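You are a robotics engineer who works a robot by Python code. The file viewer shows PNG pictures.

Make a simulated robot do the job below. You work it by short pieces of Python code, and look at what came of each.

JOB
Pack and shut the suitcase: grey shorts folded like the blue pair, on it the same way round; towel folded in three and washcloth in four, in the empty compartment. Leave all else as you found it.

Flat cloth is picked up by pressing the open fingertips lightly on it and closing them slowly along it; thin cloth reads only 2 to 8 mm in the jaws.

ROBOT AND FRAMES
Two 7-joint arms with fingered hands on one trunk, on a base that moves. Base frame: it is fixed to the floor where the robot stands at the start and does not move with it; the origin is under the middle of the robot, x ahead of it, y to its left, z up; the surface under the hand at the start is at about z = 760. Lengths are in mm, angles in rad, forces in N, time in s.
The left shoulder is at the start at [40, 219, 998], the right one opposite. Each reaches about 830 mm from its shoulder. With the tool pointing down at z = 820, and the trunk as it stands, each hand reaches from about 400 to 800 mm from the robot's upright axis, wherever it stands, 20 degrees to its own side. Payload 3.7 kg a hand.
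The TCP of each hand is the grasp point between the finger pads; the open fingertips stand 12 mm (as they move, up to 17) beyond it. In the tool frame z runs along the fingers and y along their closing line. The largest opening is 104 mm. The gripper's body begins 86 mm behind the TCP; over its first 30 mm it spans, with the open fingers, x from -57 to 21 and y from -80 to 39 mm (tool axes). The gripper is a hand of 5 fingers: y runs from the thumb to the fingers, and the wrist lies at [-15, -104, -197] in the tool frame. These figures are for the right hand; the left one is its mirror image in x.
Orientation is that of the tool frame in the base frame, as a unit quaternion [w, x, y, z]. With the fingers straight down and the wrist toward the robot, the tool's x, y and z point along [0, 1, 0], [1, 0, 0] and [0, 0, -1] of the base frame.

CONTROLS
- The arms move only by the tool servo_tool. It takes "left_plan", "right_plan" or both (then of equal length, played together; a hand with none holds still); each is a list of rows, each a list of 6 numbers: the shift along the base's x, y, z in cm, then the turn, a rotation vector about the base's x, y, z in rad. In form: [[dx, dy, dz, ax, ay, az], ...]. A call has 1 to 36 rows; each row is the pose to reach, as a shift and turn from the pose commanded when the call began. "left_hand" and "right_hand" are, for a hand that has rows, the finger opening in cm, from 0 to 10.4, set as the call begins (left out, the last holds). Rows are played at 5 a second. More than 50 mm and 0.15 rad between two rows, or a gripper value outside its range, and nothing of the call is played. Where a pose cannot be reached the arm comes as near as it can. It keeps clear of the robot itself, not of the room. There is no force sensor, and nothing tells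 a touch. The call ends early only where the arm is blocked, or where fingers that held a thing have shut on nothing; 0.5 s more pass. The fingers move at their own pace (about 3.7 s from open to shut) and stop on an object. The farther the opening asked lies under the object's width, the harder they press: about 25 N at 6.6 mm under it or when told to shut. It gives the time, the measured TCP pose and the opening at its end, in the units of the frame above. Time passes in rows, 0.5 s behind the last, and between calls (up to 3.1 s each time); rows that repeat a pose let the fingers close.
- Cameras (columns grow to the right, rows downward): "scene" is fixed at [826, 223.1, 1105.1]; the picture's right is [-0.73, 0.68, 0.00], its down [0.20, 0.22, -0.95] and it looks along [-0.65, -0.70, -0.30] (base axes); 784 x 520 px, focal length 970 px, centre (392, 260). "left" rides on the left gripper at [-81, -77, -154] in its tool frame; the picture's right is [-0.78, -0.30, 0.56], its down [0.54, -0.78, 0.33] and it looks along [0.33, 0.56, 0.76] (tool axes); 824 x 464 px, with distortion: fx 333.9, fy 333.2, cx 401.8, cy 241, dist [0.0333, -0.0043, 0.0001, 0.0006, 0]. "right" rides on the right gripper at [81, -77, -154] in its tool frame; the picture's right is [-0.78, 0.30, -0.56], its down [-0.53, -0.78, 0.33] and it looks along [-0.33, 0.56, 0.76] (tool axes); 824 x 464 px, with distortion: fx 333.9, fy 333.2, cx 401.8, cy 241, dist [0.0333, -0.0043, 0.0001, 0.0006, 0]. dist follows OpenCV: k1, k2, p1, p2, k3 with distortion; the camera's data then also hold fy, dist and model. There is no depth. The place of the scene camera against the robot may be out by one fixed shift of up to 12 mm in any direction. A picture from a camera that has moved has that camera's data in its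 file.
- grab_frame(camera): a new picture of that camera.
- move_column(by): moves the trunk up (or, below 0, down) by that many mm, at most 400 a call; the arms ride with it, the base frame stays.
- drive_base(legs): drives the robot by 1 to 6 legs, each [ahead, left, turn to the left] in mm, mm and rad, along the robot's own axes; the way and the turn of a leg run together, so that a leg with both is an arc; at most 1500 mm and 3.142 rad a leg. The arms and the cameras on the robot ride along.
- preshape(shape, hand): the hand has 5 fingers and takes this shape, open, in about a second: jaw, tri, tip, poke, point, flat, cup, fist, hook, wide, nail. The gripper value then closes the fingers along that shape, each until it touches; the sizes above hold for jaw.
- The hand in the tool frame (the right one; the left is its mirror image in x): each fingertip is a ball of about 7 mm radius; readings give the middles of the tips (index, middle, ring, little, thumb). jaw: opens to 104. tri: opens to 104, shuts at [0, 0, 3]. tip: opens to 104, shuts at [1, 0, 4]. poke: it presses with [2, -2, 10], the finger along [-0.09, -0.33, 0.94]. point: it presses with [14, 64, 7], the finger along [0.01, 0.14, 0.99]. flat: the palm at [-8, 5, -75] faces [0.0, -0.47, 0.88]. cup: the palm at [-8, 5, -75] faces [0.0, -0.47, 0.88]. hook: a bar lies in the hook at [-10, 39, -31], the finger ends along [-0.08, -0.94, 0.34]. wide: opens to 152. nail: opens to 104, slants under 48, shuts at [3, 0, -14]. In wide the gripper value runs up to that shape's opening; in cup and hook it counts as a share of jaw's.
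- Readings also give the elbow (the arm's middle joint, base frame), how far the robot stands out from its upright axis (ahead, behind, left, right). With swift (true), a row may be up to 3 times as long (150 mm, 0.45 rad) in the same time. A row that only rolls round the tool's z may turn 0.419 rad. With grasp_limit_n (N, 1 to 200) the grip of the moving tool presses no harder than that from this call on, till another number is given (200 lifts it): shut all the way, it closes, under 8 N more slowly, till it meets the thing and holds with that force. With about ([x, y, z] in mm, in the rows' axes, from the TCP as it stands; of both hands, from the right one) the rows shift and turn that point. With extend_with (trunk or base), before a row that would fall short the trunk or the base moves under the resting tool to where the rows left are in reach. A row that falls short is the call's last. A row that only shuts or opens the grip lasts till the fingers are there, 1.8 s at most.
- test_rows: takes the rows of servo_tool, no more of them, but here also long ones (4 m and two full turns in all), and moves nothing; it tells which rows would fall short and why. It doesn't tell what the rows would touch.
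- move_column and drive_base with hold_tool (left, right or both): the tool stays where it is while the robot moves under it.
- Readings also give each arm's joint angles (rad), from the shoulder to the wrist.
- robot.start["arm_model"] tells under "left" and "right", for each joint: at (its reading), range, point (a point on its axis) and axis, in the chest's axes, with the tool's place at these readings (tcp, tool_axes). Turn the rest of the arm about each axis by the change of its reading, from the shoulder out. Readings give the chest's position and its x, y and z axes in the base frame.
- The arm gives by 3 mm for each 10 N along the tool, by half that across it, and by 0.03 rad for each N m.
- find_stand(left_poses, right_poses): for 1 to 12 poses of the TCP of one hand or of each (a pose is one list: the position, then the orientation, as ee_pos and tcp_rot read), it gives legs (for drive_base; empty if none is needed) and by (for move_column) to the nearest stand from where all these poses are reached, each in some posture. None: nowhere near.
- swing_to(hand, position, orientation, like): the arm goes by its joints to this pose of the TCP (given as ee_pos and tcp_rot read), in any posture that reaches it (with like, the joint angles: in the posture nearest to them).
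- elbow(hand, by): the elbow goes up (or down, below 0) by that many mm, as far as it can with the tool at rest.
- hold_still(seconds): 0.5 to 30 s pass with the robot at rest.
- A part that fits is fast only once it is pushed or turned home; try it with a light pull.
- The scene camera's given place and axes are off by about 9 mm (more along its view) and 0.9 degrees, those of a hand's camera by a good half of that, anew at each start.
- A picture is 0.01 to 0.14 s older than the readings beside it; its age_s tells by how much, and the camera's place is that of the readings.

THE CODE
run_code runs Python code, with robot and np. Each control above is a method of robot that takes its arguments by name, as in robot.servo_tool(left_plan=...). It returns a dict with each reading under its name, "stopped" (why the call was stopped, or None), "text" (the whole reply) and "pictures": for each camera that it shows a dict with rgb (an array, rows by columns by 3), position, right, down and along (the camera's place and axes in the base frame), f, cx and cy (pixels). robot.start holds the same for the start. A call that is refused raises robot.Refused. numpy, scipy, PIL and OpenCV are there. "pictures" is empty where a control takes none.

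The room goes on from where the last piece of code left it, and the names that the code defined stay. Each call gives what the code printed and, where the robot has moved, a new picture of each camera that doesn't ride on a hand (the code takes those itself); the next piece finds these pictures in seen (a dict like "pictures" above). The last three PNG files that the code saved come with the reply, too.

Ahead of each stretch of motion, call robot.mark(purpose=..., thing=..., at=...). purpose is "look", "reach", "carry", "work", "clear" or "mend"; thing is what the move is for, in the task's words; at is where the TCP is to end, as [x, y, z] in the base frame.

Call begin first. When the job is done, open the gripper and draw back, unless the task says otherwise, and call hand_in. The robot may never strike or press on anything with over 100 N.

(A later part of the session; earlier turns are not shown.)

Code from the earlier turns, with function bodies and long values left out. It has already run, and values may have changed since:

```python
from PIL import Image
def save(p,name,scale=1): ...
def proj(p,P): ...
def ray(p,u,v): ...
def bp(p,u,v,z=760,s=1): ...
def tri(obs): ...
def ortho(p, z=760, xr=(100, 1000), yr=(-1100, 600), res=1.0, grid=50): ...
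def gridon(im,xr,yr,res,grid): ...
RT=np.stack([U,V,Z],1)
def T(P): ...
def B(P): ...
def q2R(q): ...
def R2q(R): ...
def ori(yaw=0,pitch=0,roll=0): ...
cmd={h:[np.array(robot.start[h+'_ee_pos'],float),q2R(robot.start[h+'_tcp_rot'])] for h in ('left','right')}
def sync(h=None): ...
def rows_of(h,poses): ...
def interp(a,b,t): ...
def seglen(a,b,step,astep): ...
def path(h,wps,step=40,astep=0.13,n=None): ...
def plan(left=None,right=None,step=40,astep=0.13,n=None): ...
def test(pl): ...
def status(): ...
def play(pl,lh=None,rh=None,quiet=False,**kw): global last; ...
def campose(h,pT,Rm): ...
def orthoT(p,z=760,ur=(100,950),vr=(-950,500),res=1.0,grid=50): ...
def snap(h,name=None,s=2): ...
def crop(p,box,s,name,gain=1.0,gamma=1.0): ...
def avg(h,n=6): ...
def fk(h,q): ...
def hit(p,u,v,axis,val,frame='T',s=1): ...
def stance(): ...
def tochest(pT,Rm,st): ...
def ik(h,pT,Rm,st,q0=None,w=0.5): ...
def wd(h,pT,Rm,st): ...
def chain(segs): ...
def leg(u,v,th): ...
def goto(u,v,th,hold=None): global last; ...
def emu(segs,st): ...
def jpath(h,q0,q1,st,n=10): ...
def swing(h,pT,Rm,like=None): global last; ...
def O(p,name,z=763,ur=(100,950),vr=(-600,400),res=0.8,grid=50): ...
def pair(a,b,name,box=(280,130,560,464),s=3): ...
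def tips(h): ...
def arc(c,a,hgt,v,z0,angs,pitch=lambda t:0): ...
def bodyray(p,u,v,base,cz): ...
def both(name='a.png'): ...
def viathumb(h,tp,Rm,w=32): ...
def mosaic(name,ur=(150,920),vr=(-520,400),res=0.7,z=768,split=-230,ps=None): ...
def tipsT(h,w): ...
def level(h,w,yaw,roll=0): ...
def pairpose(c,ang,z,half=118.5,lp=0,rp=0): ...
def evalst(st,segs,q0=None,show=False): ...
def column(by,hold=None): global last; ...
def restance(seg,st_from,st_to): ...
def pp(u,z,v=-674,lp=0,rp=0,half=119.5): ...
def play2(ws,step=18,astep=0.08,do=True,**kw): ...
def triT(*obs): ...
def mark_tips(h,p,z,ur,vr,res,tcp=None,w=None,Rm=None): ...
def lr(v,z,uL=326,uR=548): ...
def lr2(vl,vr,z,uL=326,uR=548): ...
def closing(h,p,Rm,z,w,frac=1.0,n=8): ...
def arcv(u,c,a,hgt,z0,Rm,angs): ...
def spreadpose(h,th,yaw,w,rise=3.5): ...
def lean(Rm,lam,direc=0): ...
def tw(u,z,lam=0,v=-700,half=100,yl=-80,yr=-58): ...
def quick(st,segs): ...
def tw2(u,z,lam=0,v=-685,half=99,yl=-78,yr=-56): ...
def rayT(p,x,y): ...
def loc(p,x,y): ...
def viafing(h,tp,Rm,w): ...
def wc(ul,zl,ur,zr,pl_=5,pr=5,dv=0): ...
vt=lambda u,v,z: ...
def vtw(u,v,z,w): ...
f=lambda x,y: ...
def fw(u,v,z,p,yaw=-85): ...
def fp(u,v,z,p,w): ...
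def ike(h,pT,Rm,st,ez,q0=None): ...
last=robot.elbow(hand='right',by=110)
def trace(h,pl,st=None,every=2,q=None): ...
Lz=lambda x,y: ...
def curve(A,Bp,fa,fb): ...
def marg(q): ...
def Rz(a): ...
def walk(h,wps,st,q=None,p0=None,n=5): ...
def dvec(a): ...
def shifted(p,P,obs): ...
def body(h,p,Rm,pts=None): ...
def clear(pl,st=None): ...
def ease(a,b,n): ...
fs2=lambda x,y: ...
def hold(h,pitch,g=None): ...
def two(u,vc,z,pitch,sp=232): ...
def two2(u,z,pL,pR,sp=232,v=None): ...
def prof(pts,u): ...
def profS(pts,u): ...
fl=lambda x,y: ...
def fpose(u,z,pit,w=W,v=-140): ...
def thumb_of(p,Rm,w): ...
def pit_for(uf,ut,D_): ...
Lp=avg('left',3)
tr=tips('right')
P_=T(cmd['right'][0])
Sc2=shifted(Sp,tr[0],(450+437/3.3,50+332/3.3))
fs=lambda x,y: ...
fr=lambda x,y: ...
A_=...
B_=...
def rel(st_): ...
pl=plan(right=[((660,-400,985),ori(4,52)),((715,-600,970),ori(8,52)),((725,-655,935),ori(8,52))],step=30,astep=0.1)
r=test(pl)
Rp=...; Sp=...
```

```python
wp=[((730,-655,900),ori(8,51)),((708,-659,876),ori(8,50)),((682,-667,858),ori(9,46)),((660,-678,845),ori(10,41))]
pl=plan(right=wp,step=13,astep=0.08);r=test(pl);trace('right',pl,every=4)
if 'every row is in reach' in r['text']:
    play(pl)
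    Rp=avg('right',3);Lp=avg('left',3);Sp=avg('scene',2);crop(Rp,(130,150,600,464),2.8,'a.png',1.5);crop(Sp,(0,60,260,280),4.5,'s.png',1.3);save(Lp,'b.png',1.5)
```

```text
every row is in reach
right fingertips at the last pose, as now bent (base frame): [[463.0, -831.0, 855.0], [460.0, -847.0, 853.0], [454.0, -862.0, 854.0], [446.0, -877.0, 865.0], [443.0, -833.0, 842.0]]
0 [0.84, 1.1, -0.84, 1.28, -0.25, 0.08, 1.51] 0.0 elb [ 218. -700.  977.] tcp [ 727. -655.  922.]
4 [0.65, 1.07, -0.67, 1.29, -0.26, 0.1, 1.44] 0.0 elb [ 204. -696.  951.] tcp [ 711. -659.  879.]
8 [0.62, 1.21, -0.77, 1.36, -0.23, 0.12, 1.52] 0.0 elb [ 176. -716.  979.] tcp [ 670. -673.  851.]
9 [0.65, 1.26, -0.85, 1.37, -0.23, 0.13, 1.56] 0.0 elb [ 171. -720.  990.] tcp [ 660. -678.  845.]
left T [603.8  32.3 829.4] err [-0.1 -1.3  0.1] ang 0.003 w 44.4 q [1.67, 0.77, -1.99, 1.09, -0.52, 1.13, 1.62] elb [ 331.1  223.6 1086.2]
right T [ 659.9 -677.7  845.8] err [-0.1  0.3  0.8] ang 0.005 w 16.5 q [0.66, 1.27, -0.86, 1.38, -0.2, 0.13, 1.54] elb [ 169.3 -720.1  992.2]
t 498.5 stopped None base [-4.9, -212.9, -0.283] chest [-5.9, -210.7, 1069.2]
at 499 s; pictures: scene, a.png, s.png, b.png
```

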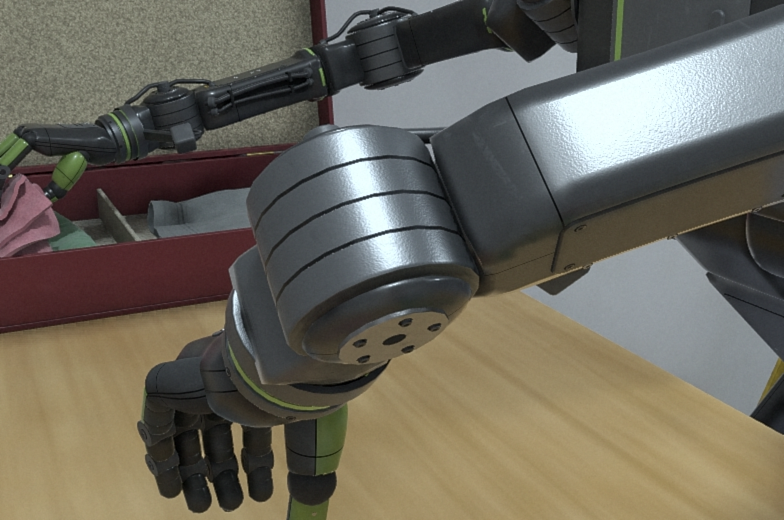

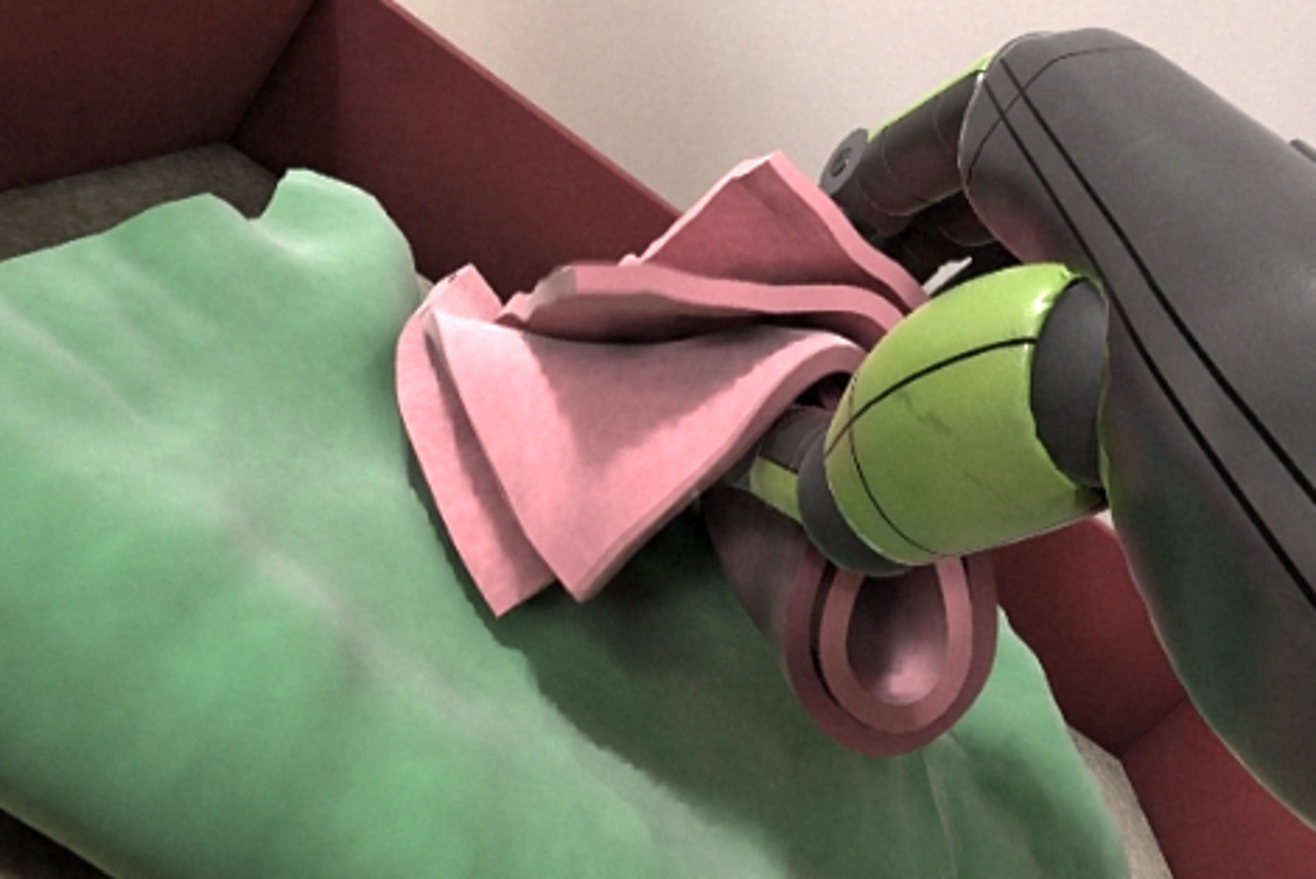

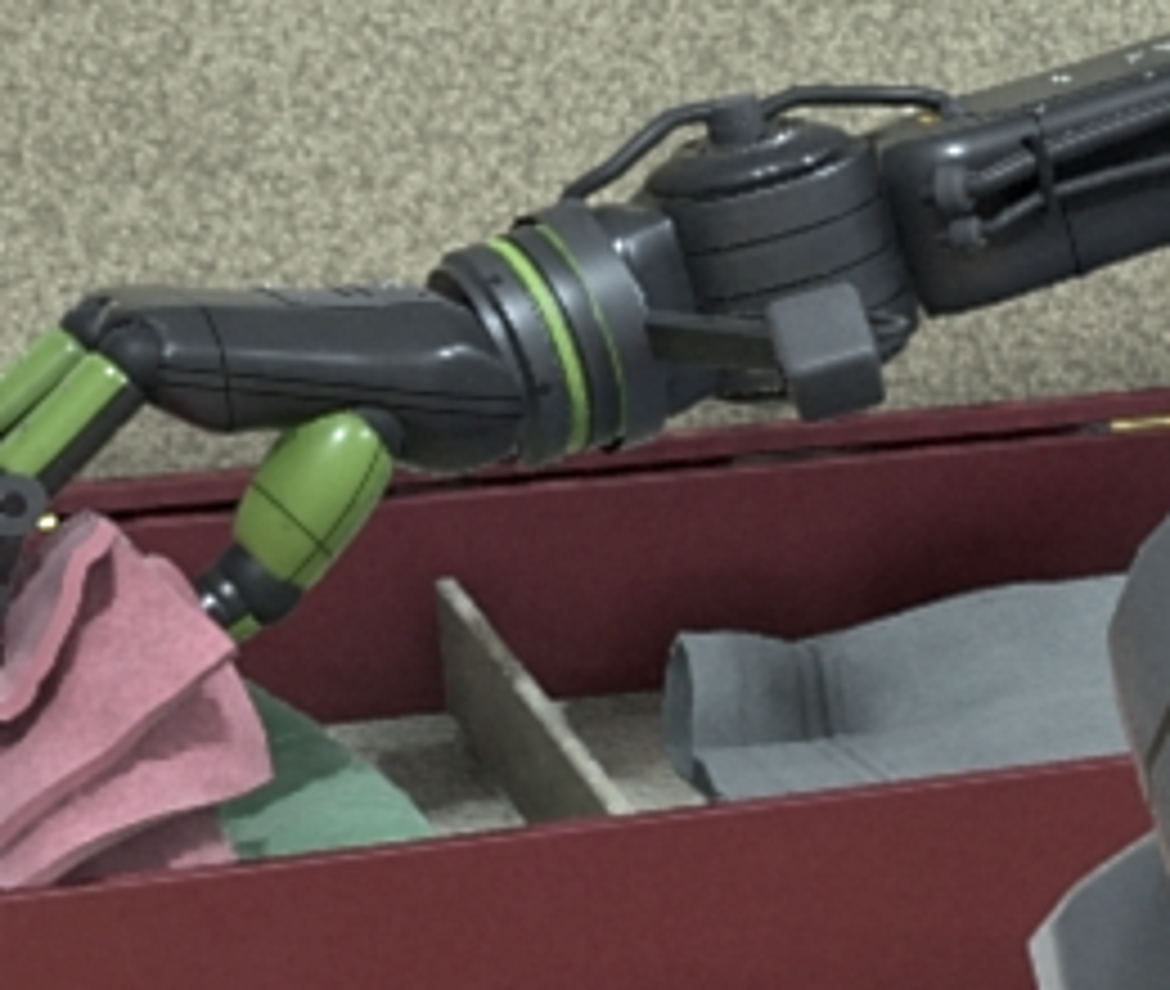

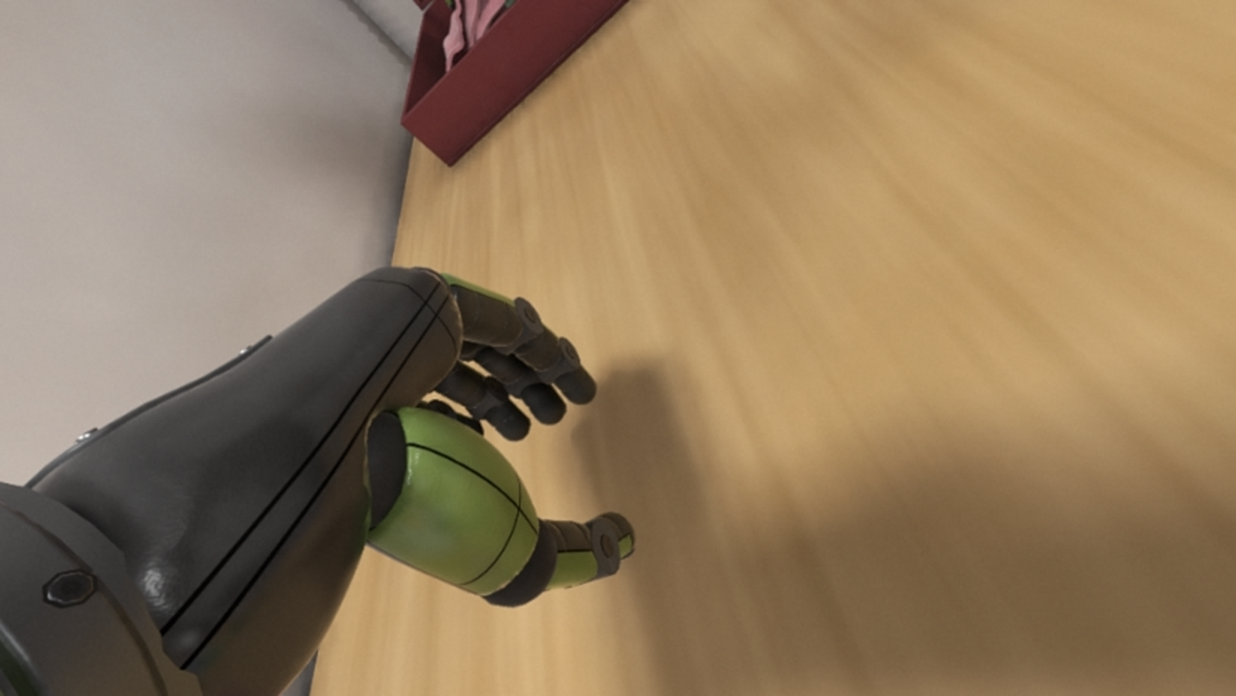

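```python
wp=[((655,-690,835),ori(10,39)),((651,-702,823),ori(10,37)),((649,-707,812),ori(10,35))]
pl=plan(right=wp,step=8,astep=0.08);r=test(pl)
if 'every row is in reach' in r['text']:
    play(pl);print(tips('right').round())
    Rp=avg('right',3);Sp=avg('scene',2);crop(Rp,(130,150,600,464),2.8,'a.png',1.5);crop(Sp,(0,60,260,280),4.5,'s.png',1.3)
```

```text
every row is in reach
right fingertips at the last pose, as now bent (base frame): [[445.0, -855.0, 820.0], [441.0, -872.0, 817.0], [435.0, -887.0, 819.0], [428.0, -902.0, 830.0], [424.0, -858.0, 808.0]]
left T [603.8  32.4 829.3] err [-0.2 -1.2  0. ] ang 0.003 w 44.4 q [1.67, 0.77, -1.99, 1.09, -0.52, 1.13, 1.62] elb [ 331.1  223.6 1086.2]
right T [ 649.3 -706.8  811.5] err [ 0.3  0.2 -0.5] ang 0.003 w 15.4 q [0.79, 1.28, -1.05, 1.26, -0.26, 0.22, 1.63] elb [ 175.4 -720.7  999.9]
t 501.4 stopped None base [-4.9, -212.9, -0.283] chest [-5.8, -210.6, 1069.2]
[[ 664. -698.  820.]
 [ 666. -715.  817.]
 [ 663. -732.  818.]
 [ 662. -747.  829.]
 [ 645. -707.  807.]]
at 502 s; pictures: scene, a.png, s.png
```

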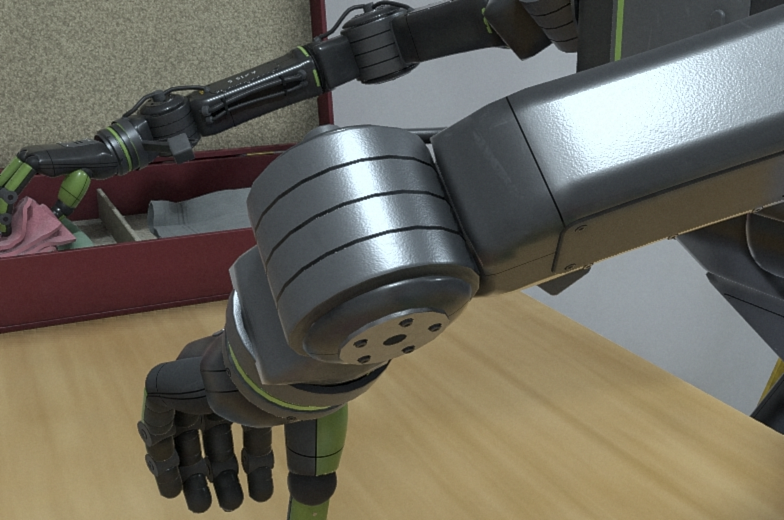

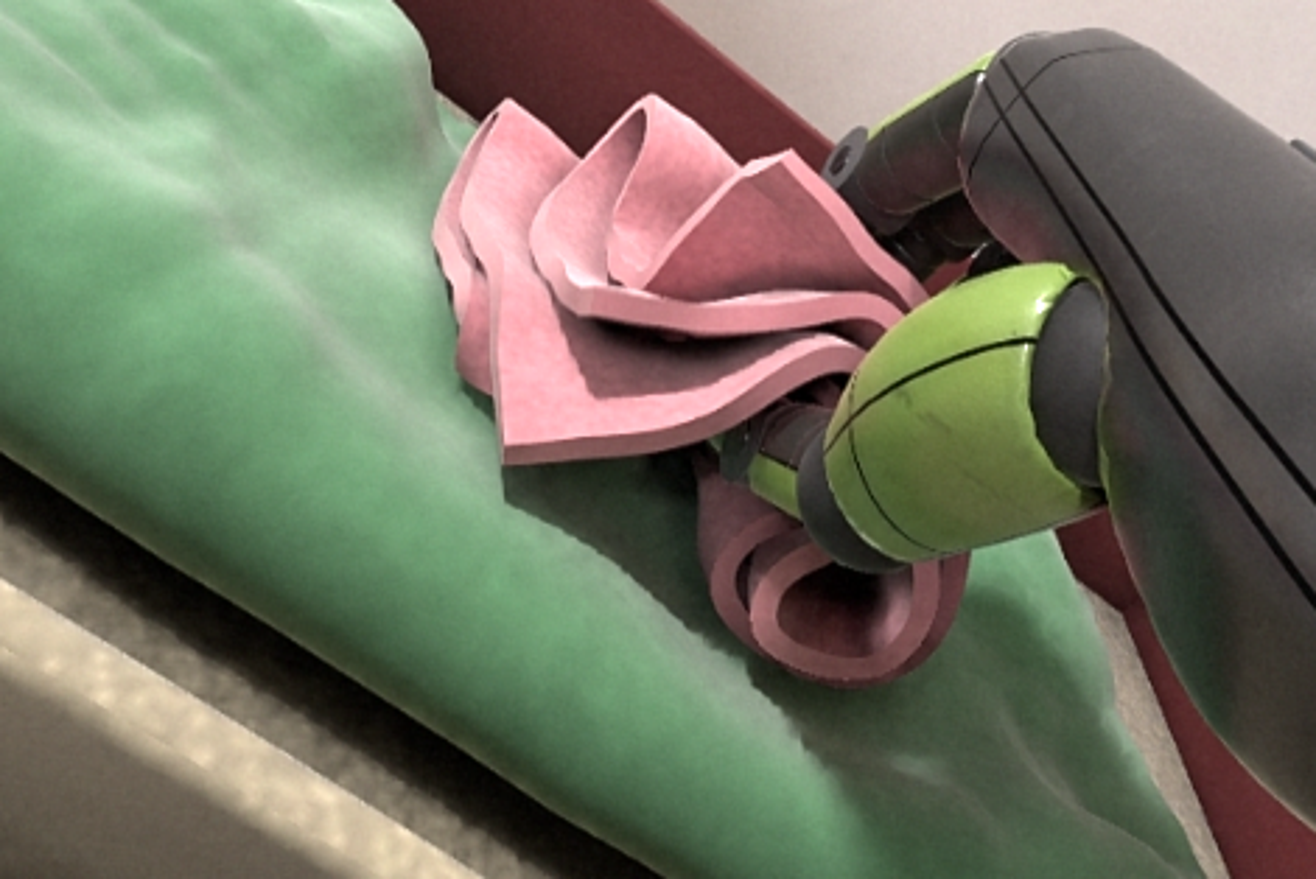

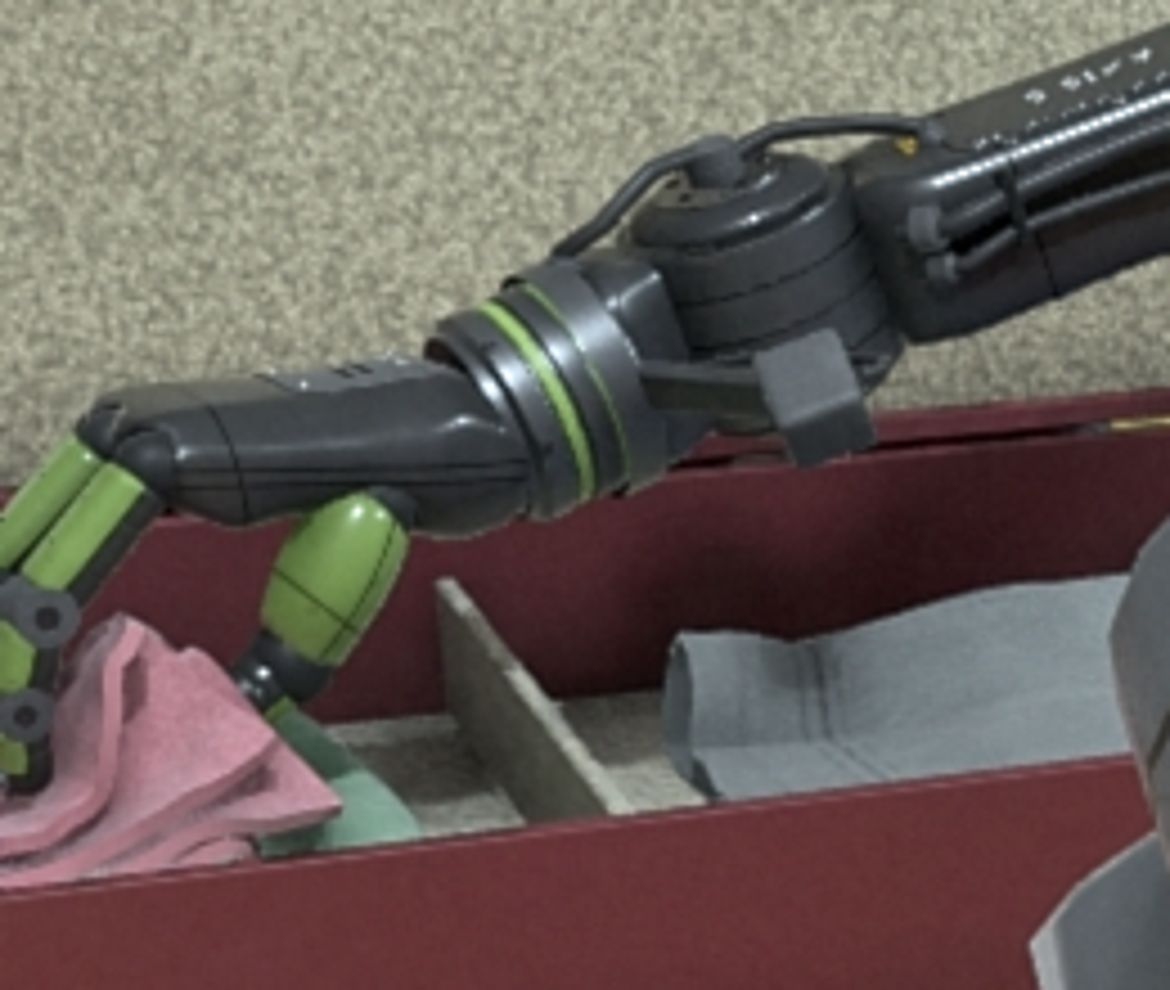

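```python
Rp=avg('right',8);crop(Rp,(260,170,420,330),8,'a.png',1.5);Sp=avg('scene',6);crop(Sp,(0,185,110,265),11,'s.png',1.4)
Lp=avg('left',6);crop(Lp,(260,0,380,70),10,'b.png',1.6)
```

```text
at 502 s; pictures: a.png, s.png, b.png
```

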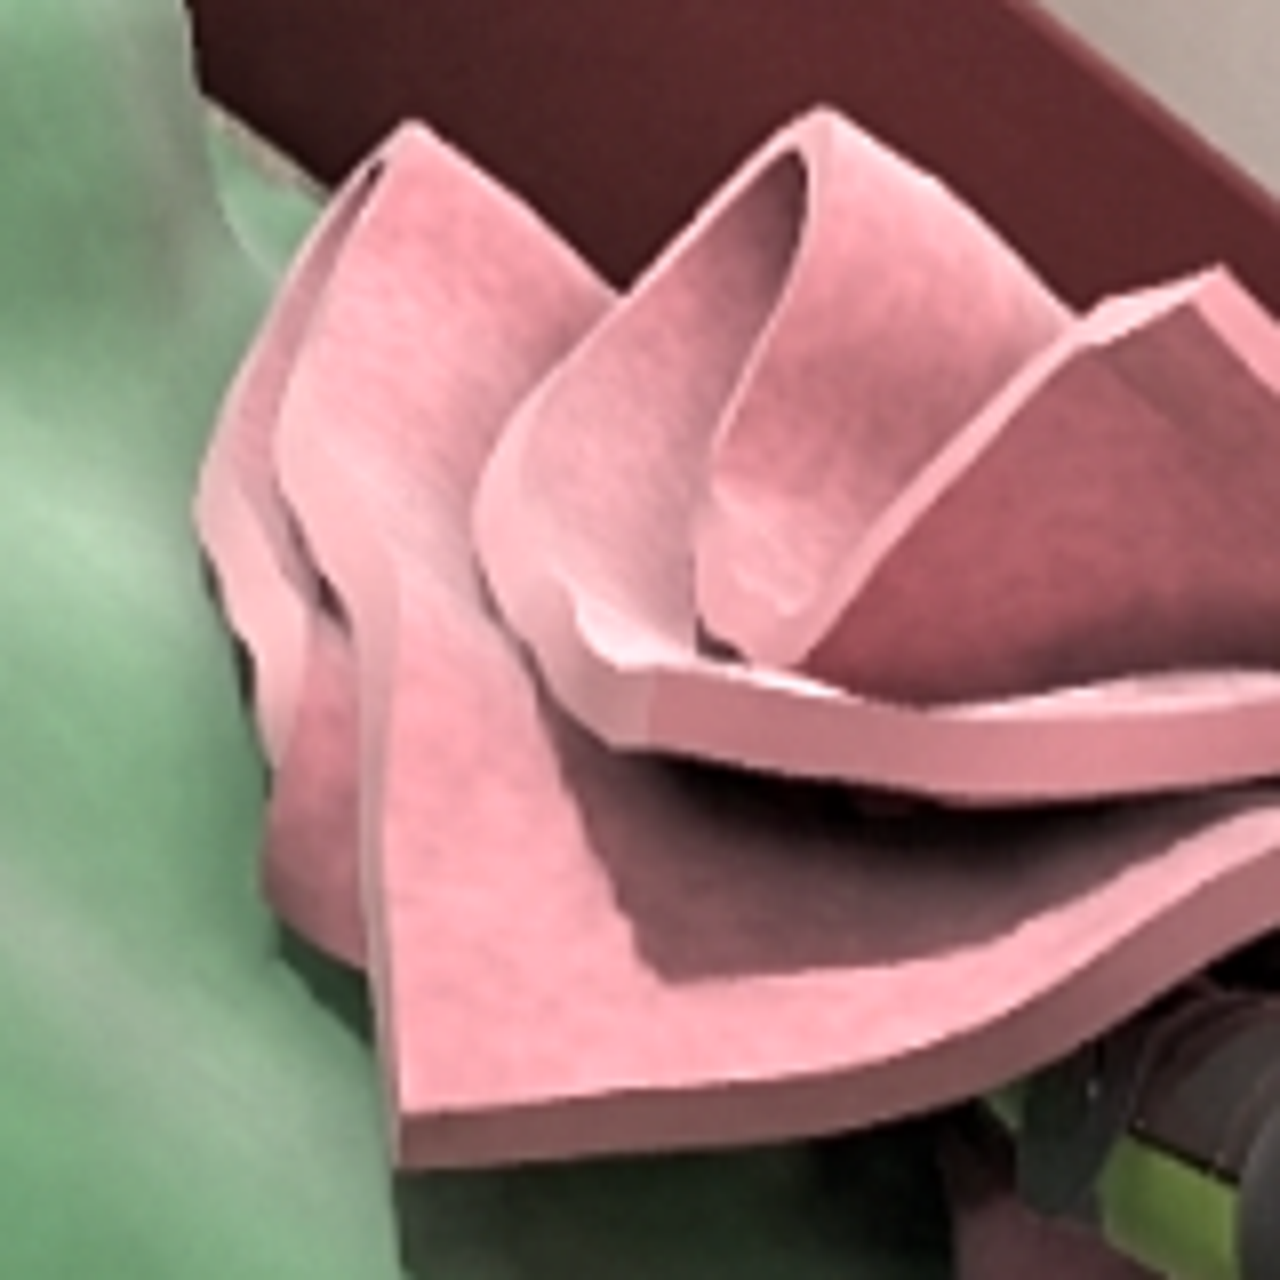

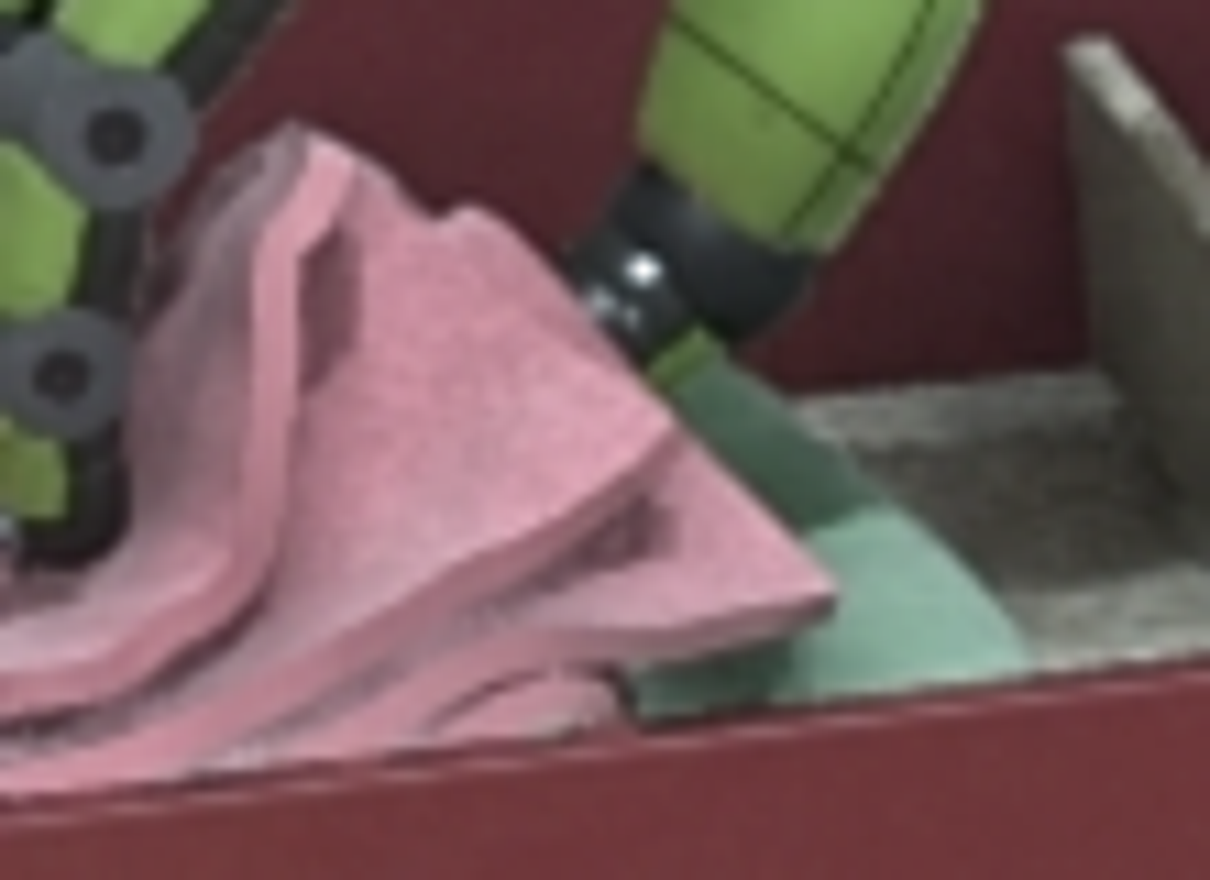

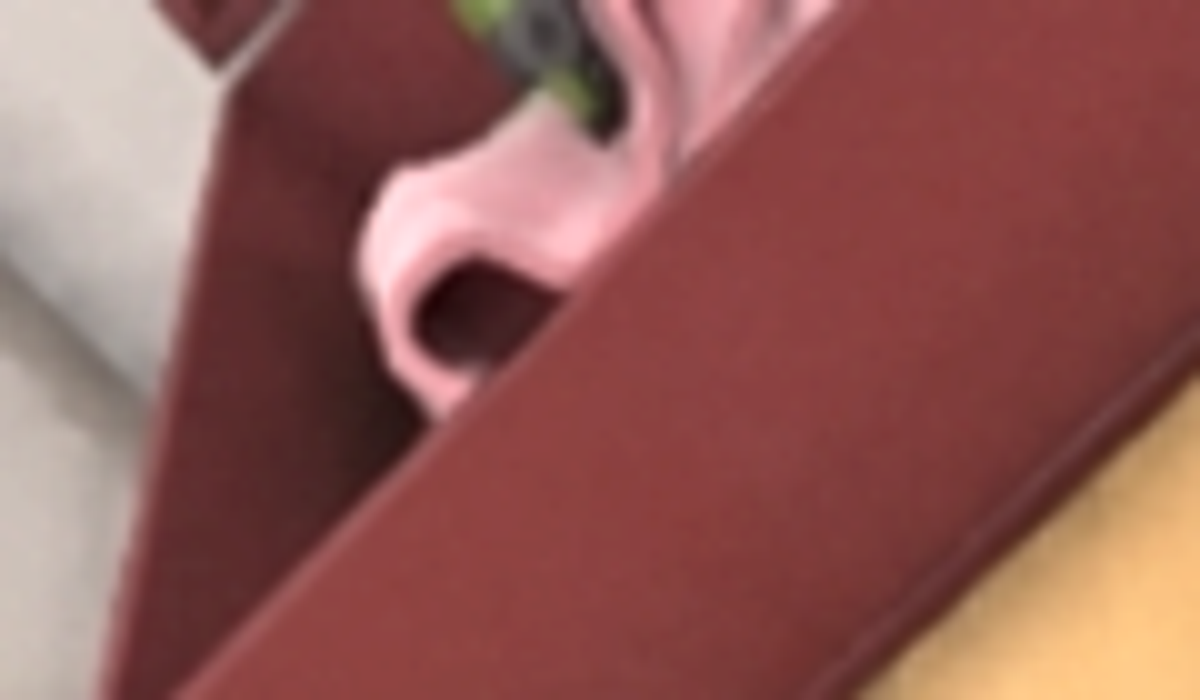

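```python
tr=tips('right');print(proj(Sp,B(tr)).round())
Sc2=shifted(Sp,tr[0],(55/11,185+515/11))
Rc=shifted(Rp,tr[4],(130+735/2.8,150+440/2.8));print(T(Rc['position']-Rp['position']).round(1))
Rc=dict(Rp);Rc['position']=np.array(Rp['position'])+q2R(last['right_tcp_rot'])@np.array([-3.5,-4,1.5])
fs=lambda x,y:(Sc2,x/11,185+y/11);fr=lambda x,y:(Rc,260+x/8,170+y/8)
for nm,o in dict(L1=(fs(300,128),fr(1220,270)),L2=(fs(672,425),fr(650,700)),L3=(fs(835,595),fr(402,1135)),L4=(fs(625,700),fr(270,880))).items():
    X,r_=triT(*o);print(nm,X.round(),np.round(r_).tolist())
for z in(795,805): print('F',hit(Rc,260+410/8,170+122/8,2,z).round(),'F top',hit(Rc,260+825/8,170+108/8,2,z+20).round(),'loop',hit(Rc,130+850/2.8,150+680/2.8,2,z).round())
Image.fromarray(orthoT(Rc,793,(540,800),(-860,-540),0.28,20)).save('o.png')
```

```text
[[-11. 223.]
 [-14. 222.]
 [-13. 218.]
 [-14. 205.]
 [  7. 230.]]
[-1.1 -3.3 -0.1]
L1 [ 638. -678.  860.] [[0.0, 2.0], [3.0, -2.0]]
L2 [ 607. -666.  829.] [[0.0, 0.0], [1.0, -1.0]]
L3 [ 593. -668.  809.] [[-0.0, -0.0], [-0.0, 0.0]]
L4 [ 615. -656.  803.] [[1.0, 1.0], [2.0, -2.0]]
F [ 748. -620.  795.] F top [ 779. -651.  815.] loop [ 615. -744.  795.]
F [ 720. -624.  805.] F top [ 740. -652.  825.] loop [ 601. -735.  805.]
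at 502 s; pictures: o.png
```

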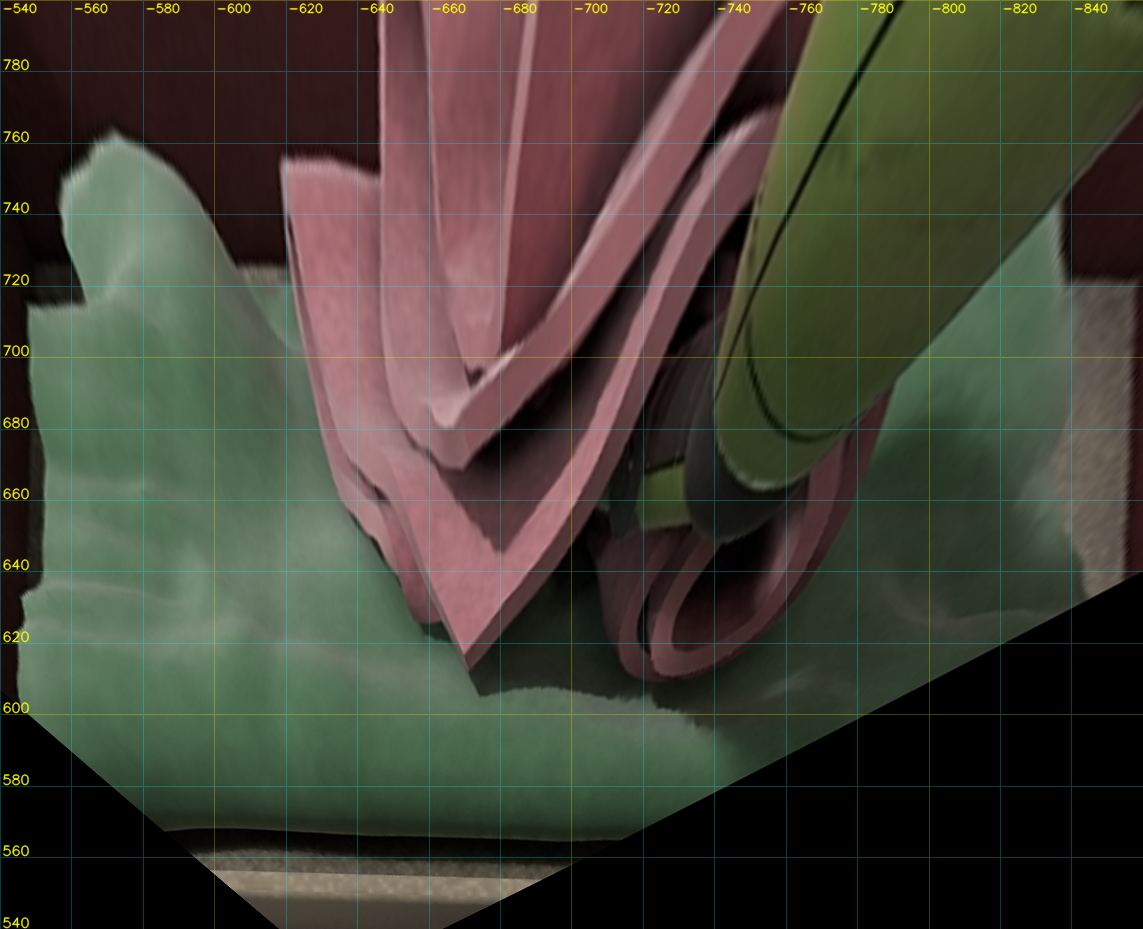

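```python
robot.mark(purpose='mend',thing='washcloth',at=B([652,-706,811]).tolist())
pl=plan(right=[((646,-701,828),ori(11,35)),((640,-692,843),ori(11,34))],step=9,astep=0.08);play(pl)
Rp=avg('right',3);Sp=avg('scene',3);crop(Rp,(200,150,520,400),4,'a.png',1.5);crop(Sp,(0,165,130,265),9,'s.png',1.4)
```

```text
left T [603.8  32.3 829.5] err [-0.1 -1.3  0.2] ang 0.002 w 44.4 q [1.67, 0.77, -1.99, 1.09, -0.52, 1.13, 1.62] elb [ 330.9  223.6 1086.9]
right T [ 639.5 -691.4  842. ] err [-0.5  0.6 -1. ] ang 0.004 w 15.4 q [1.02, 1.36, -1.3, 1.39, -0.4, 0.17, 1.86] elb [ 166.5 -728.3 1031. ]
t 502.8 stopped None base [-4.9, -212.9, -0.283] chest [-5.9, -210.7, 1069.2]
at 503 s; pictures: scene, a.png, s.png
```

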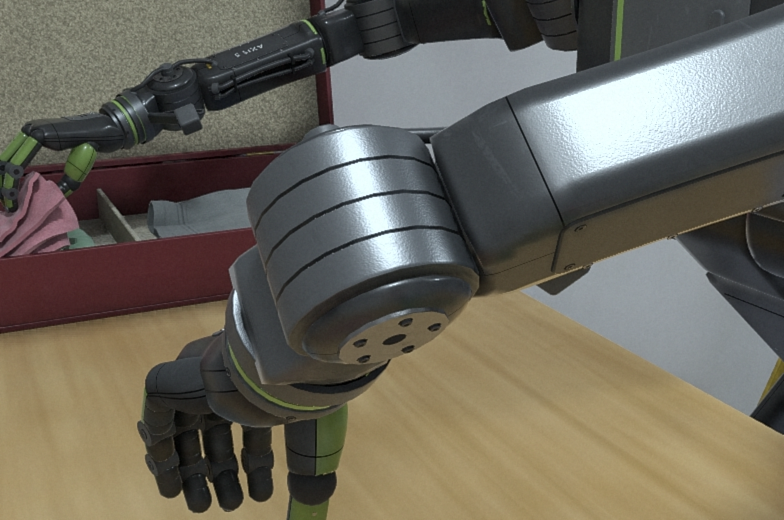

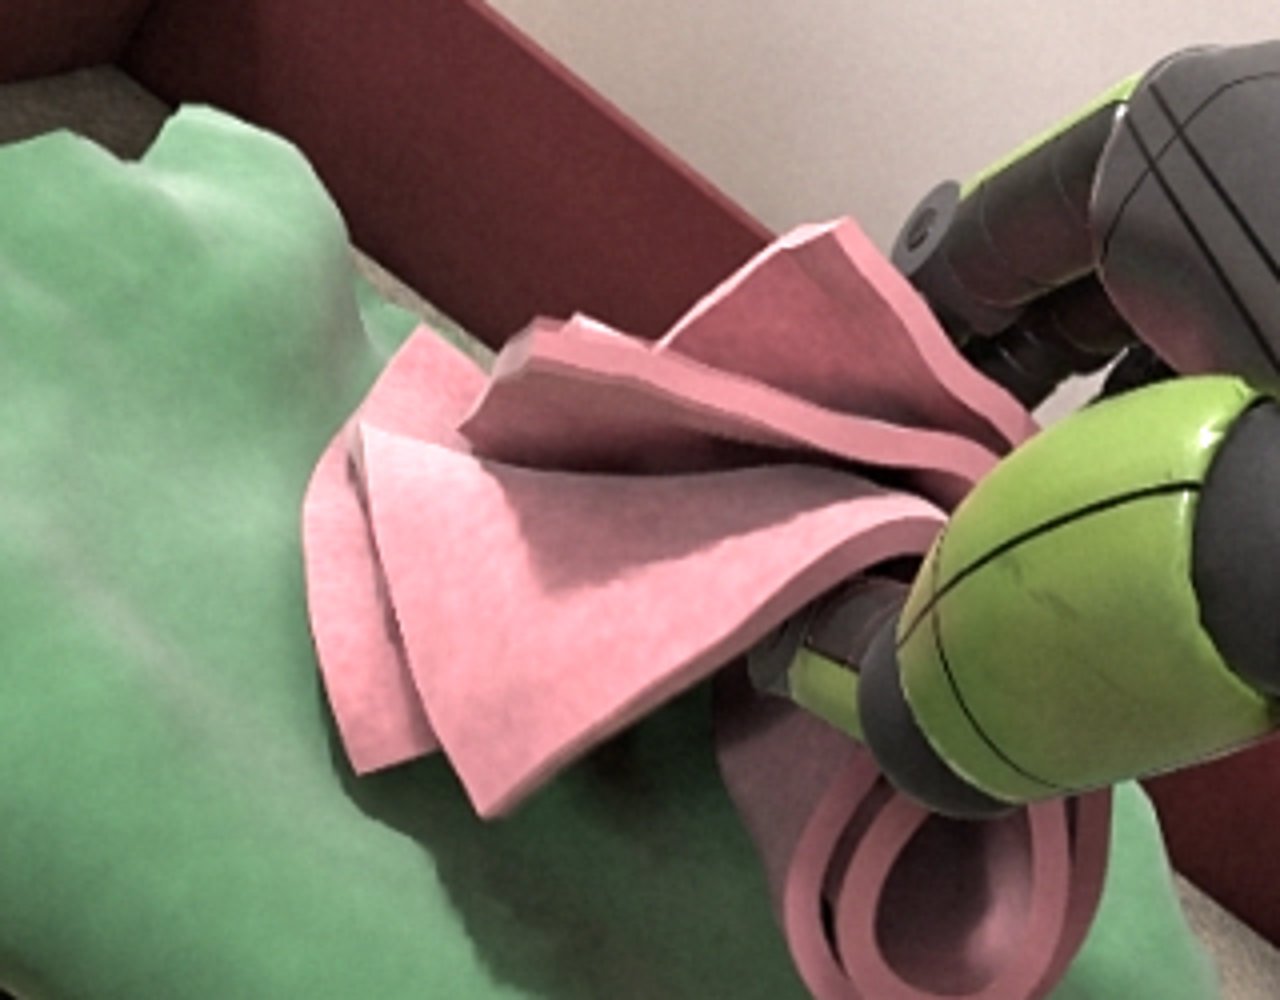

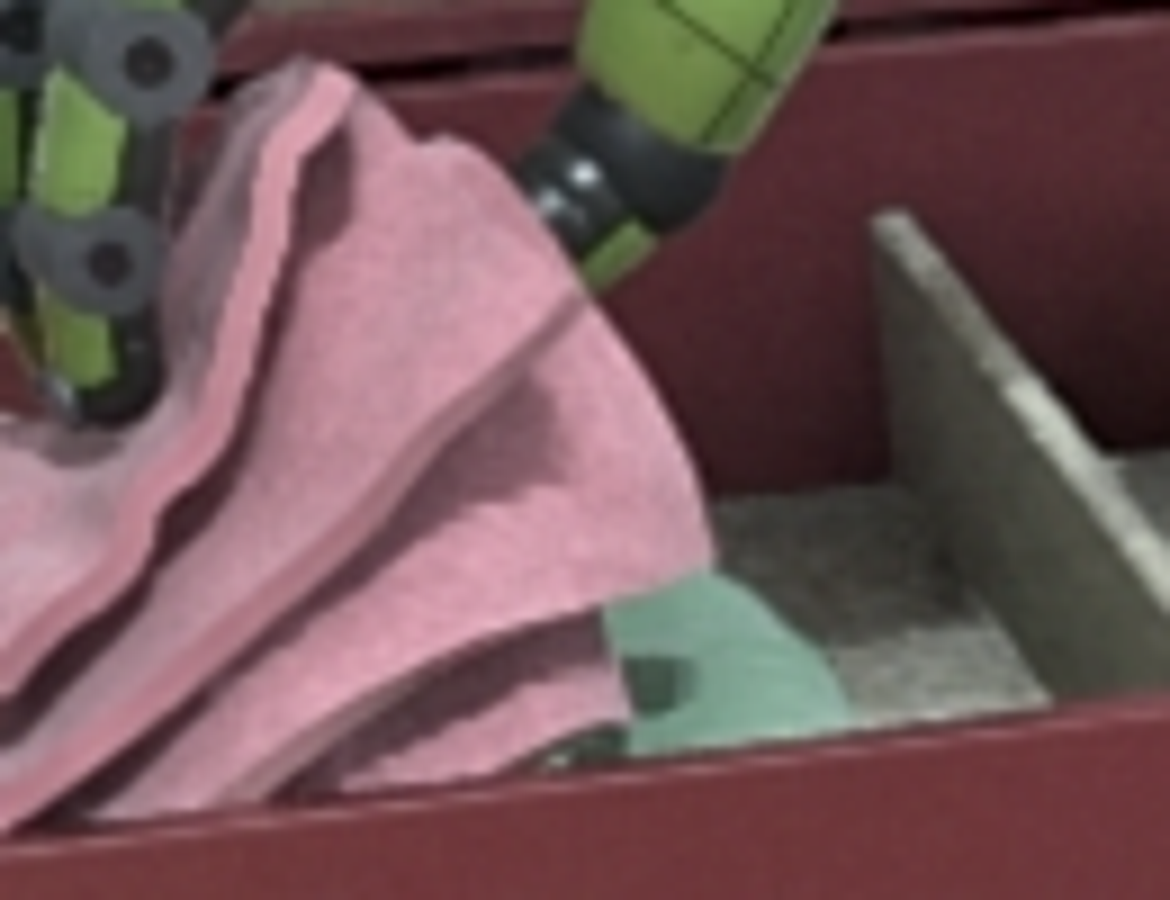

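```python
pl=plan(right=[((643,-696,833),ori(4,35)),((648,-700,821),ori(-2,36)),((652,-703,809),ori(-6,37))],step=7,astep=0.05);r=test(pl)
if 'every row is in reach' in r['text']:
    play(pl)
    Rp=avg('right',3);Sp=avg('scene',3);crop(Rp,(200,150,520,420),4,'a.png',1.5);crop(Sp,(0,110,200,265),6,'s.png',1.4)
```

```text
every row is in reach
right fingertips at the last pose, as now bent (base frame): [[449.0, -857.0, 817.0], [441.0, -872.0, 815.0], [429.0, -885.0, 816.0], [419.0, -897.0, 827.0], [429.0, -854.0, 805.0]]
left T [603.7  32.5 829.5] err [-0.3 -1.1  0.2] ang 0.002 w 44.4 q [1.67, 0.76, -1.99, 1.09, -0.51, 1.13, 1.61] elb [ 330.9  223.6 1086.9]
right T [ 650.9 -702.9  809.7] err [-1.1  0.1  0.7] ang 0.005 w 15.4 q [0.98, 1.31, -1.38, 1.48, -0.44, -0.29, 1.99] elb [ 177.6 -723.1 1018.1]
t 505.1 stopped None base [-4.9, -212.9, -0.283] chest [-6.3, -210.2, 1069.5]
at 506 s; pictures: scene, a.png, s.png
```

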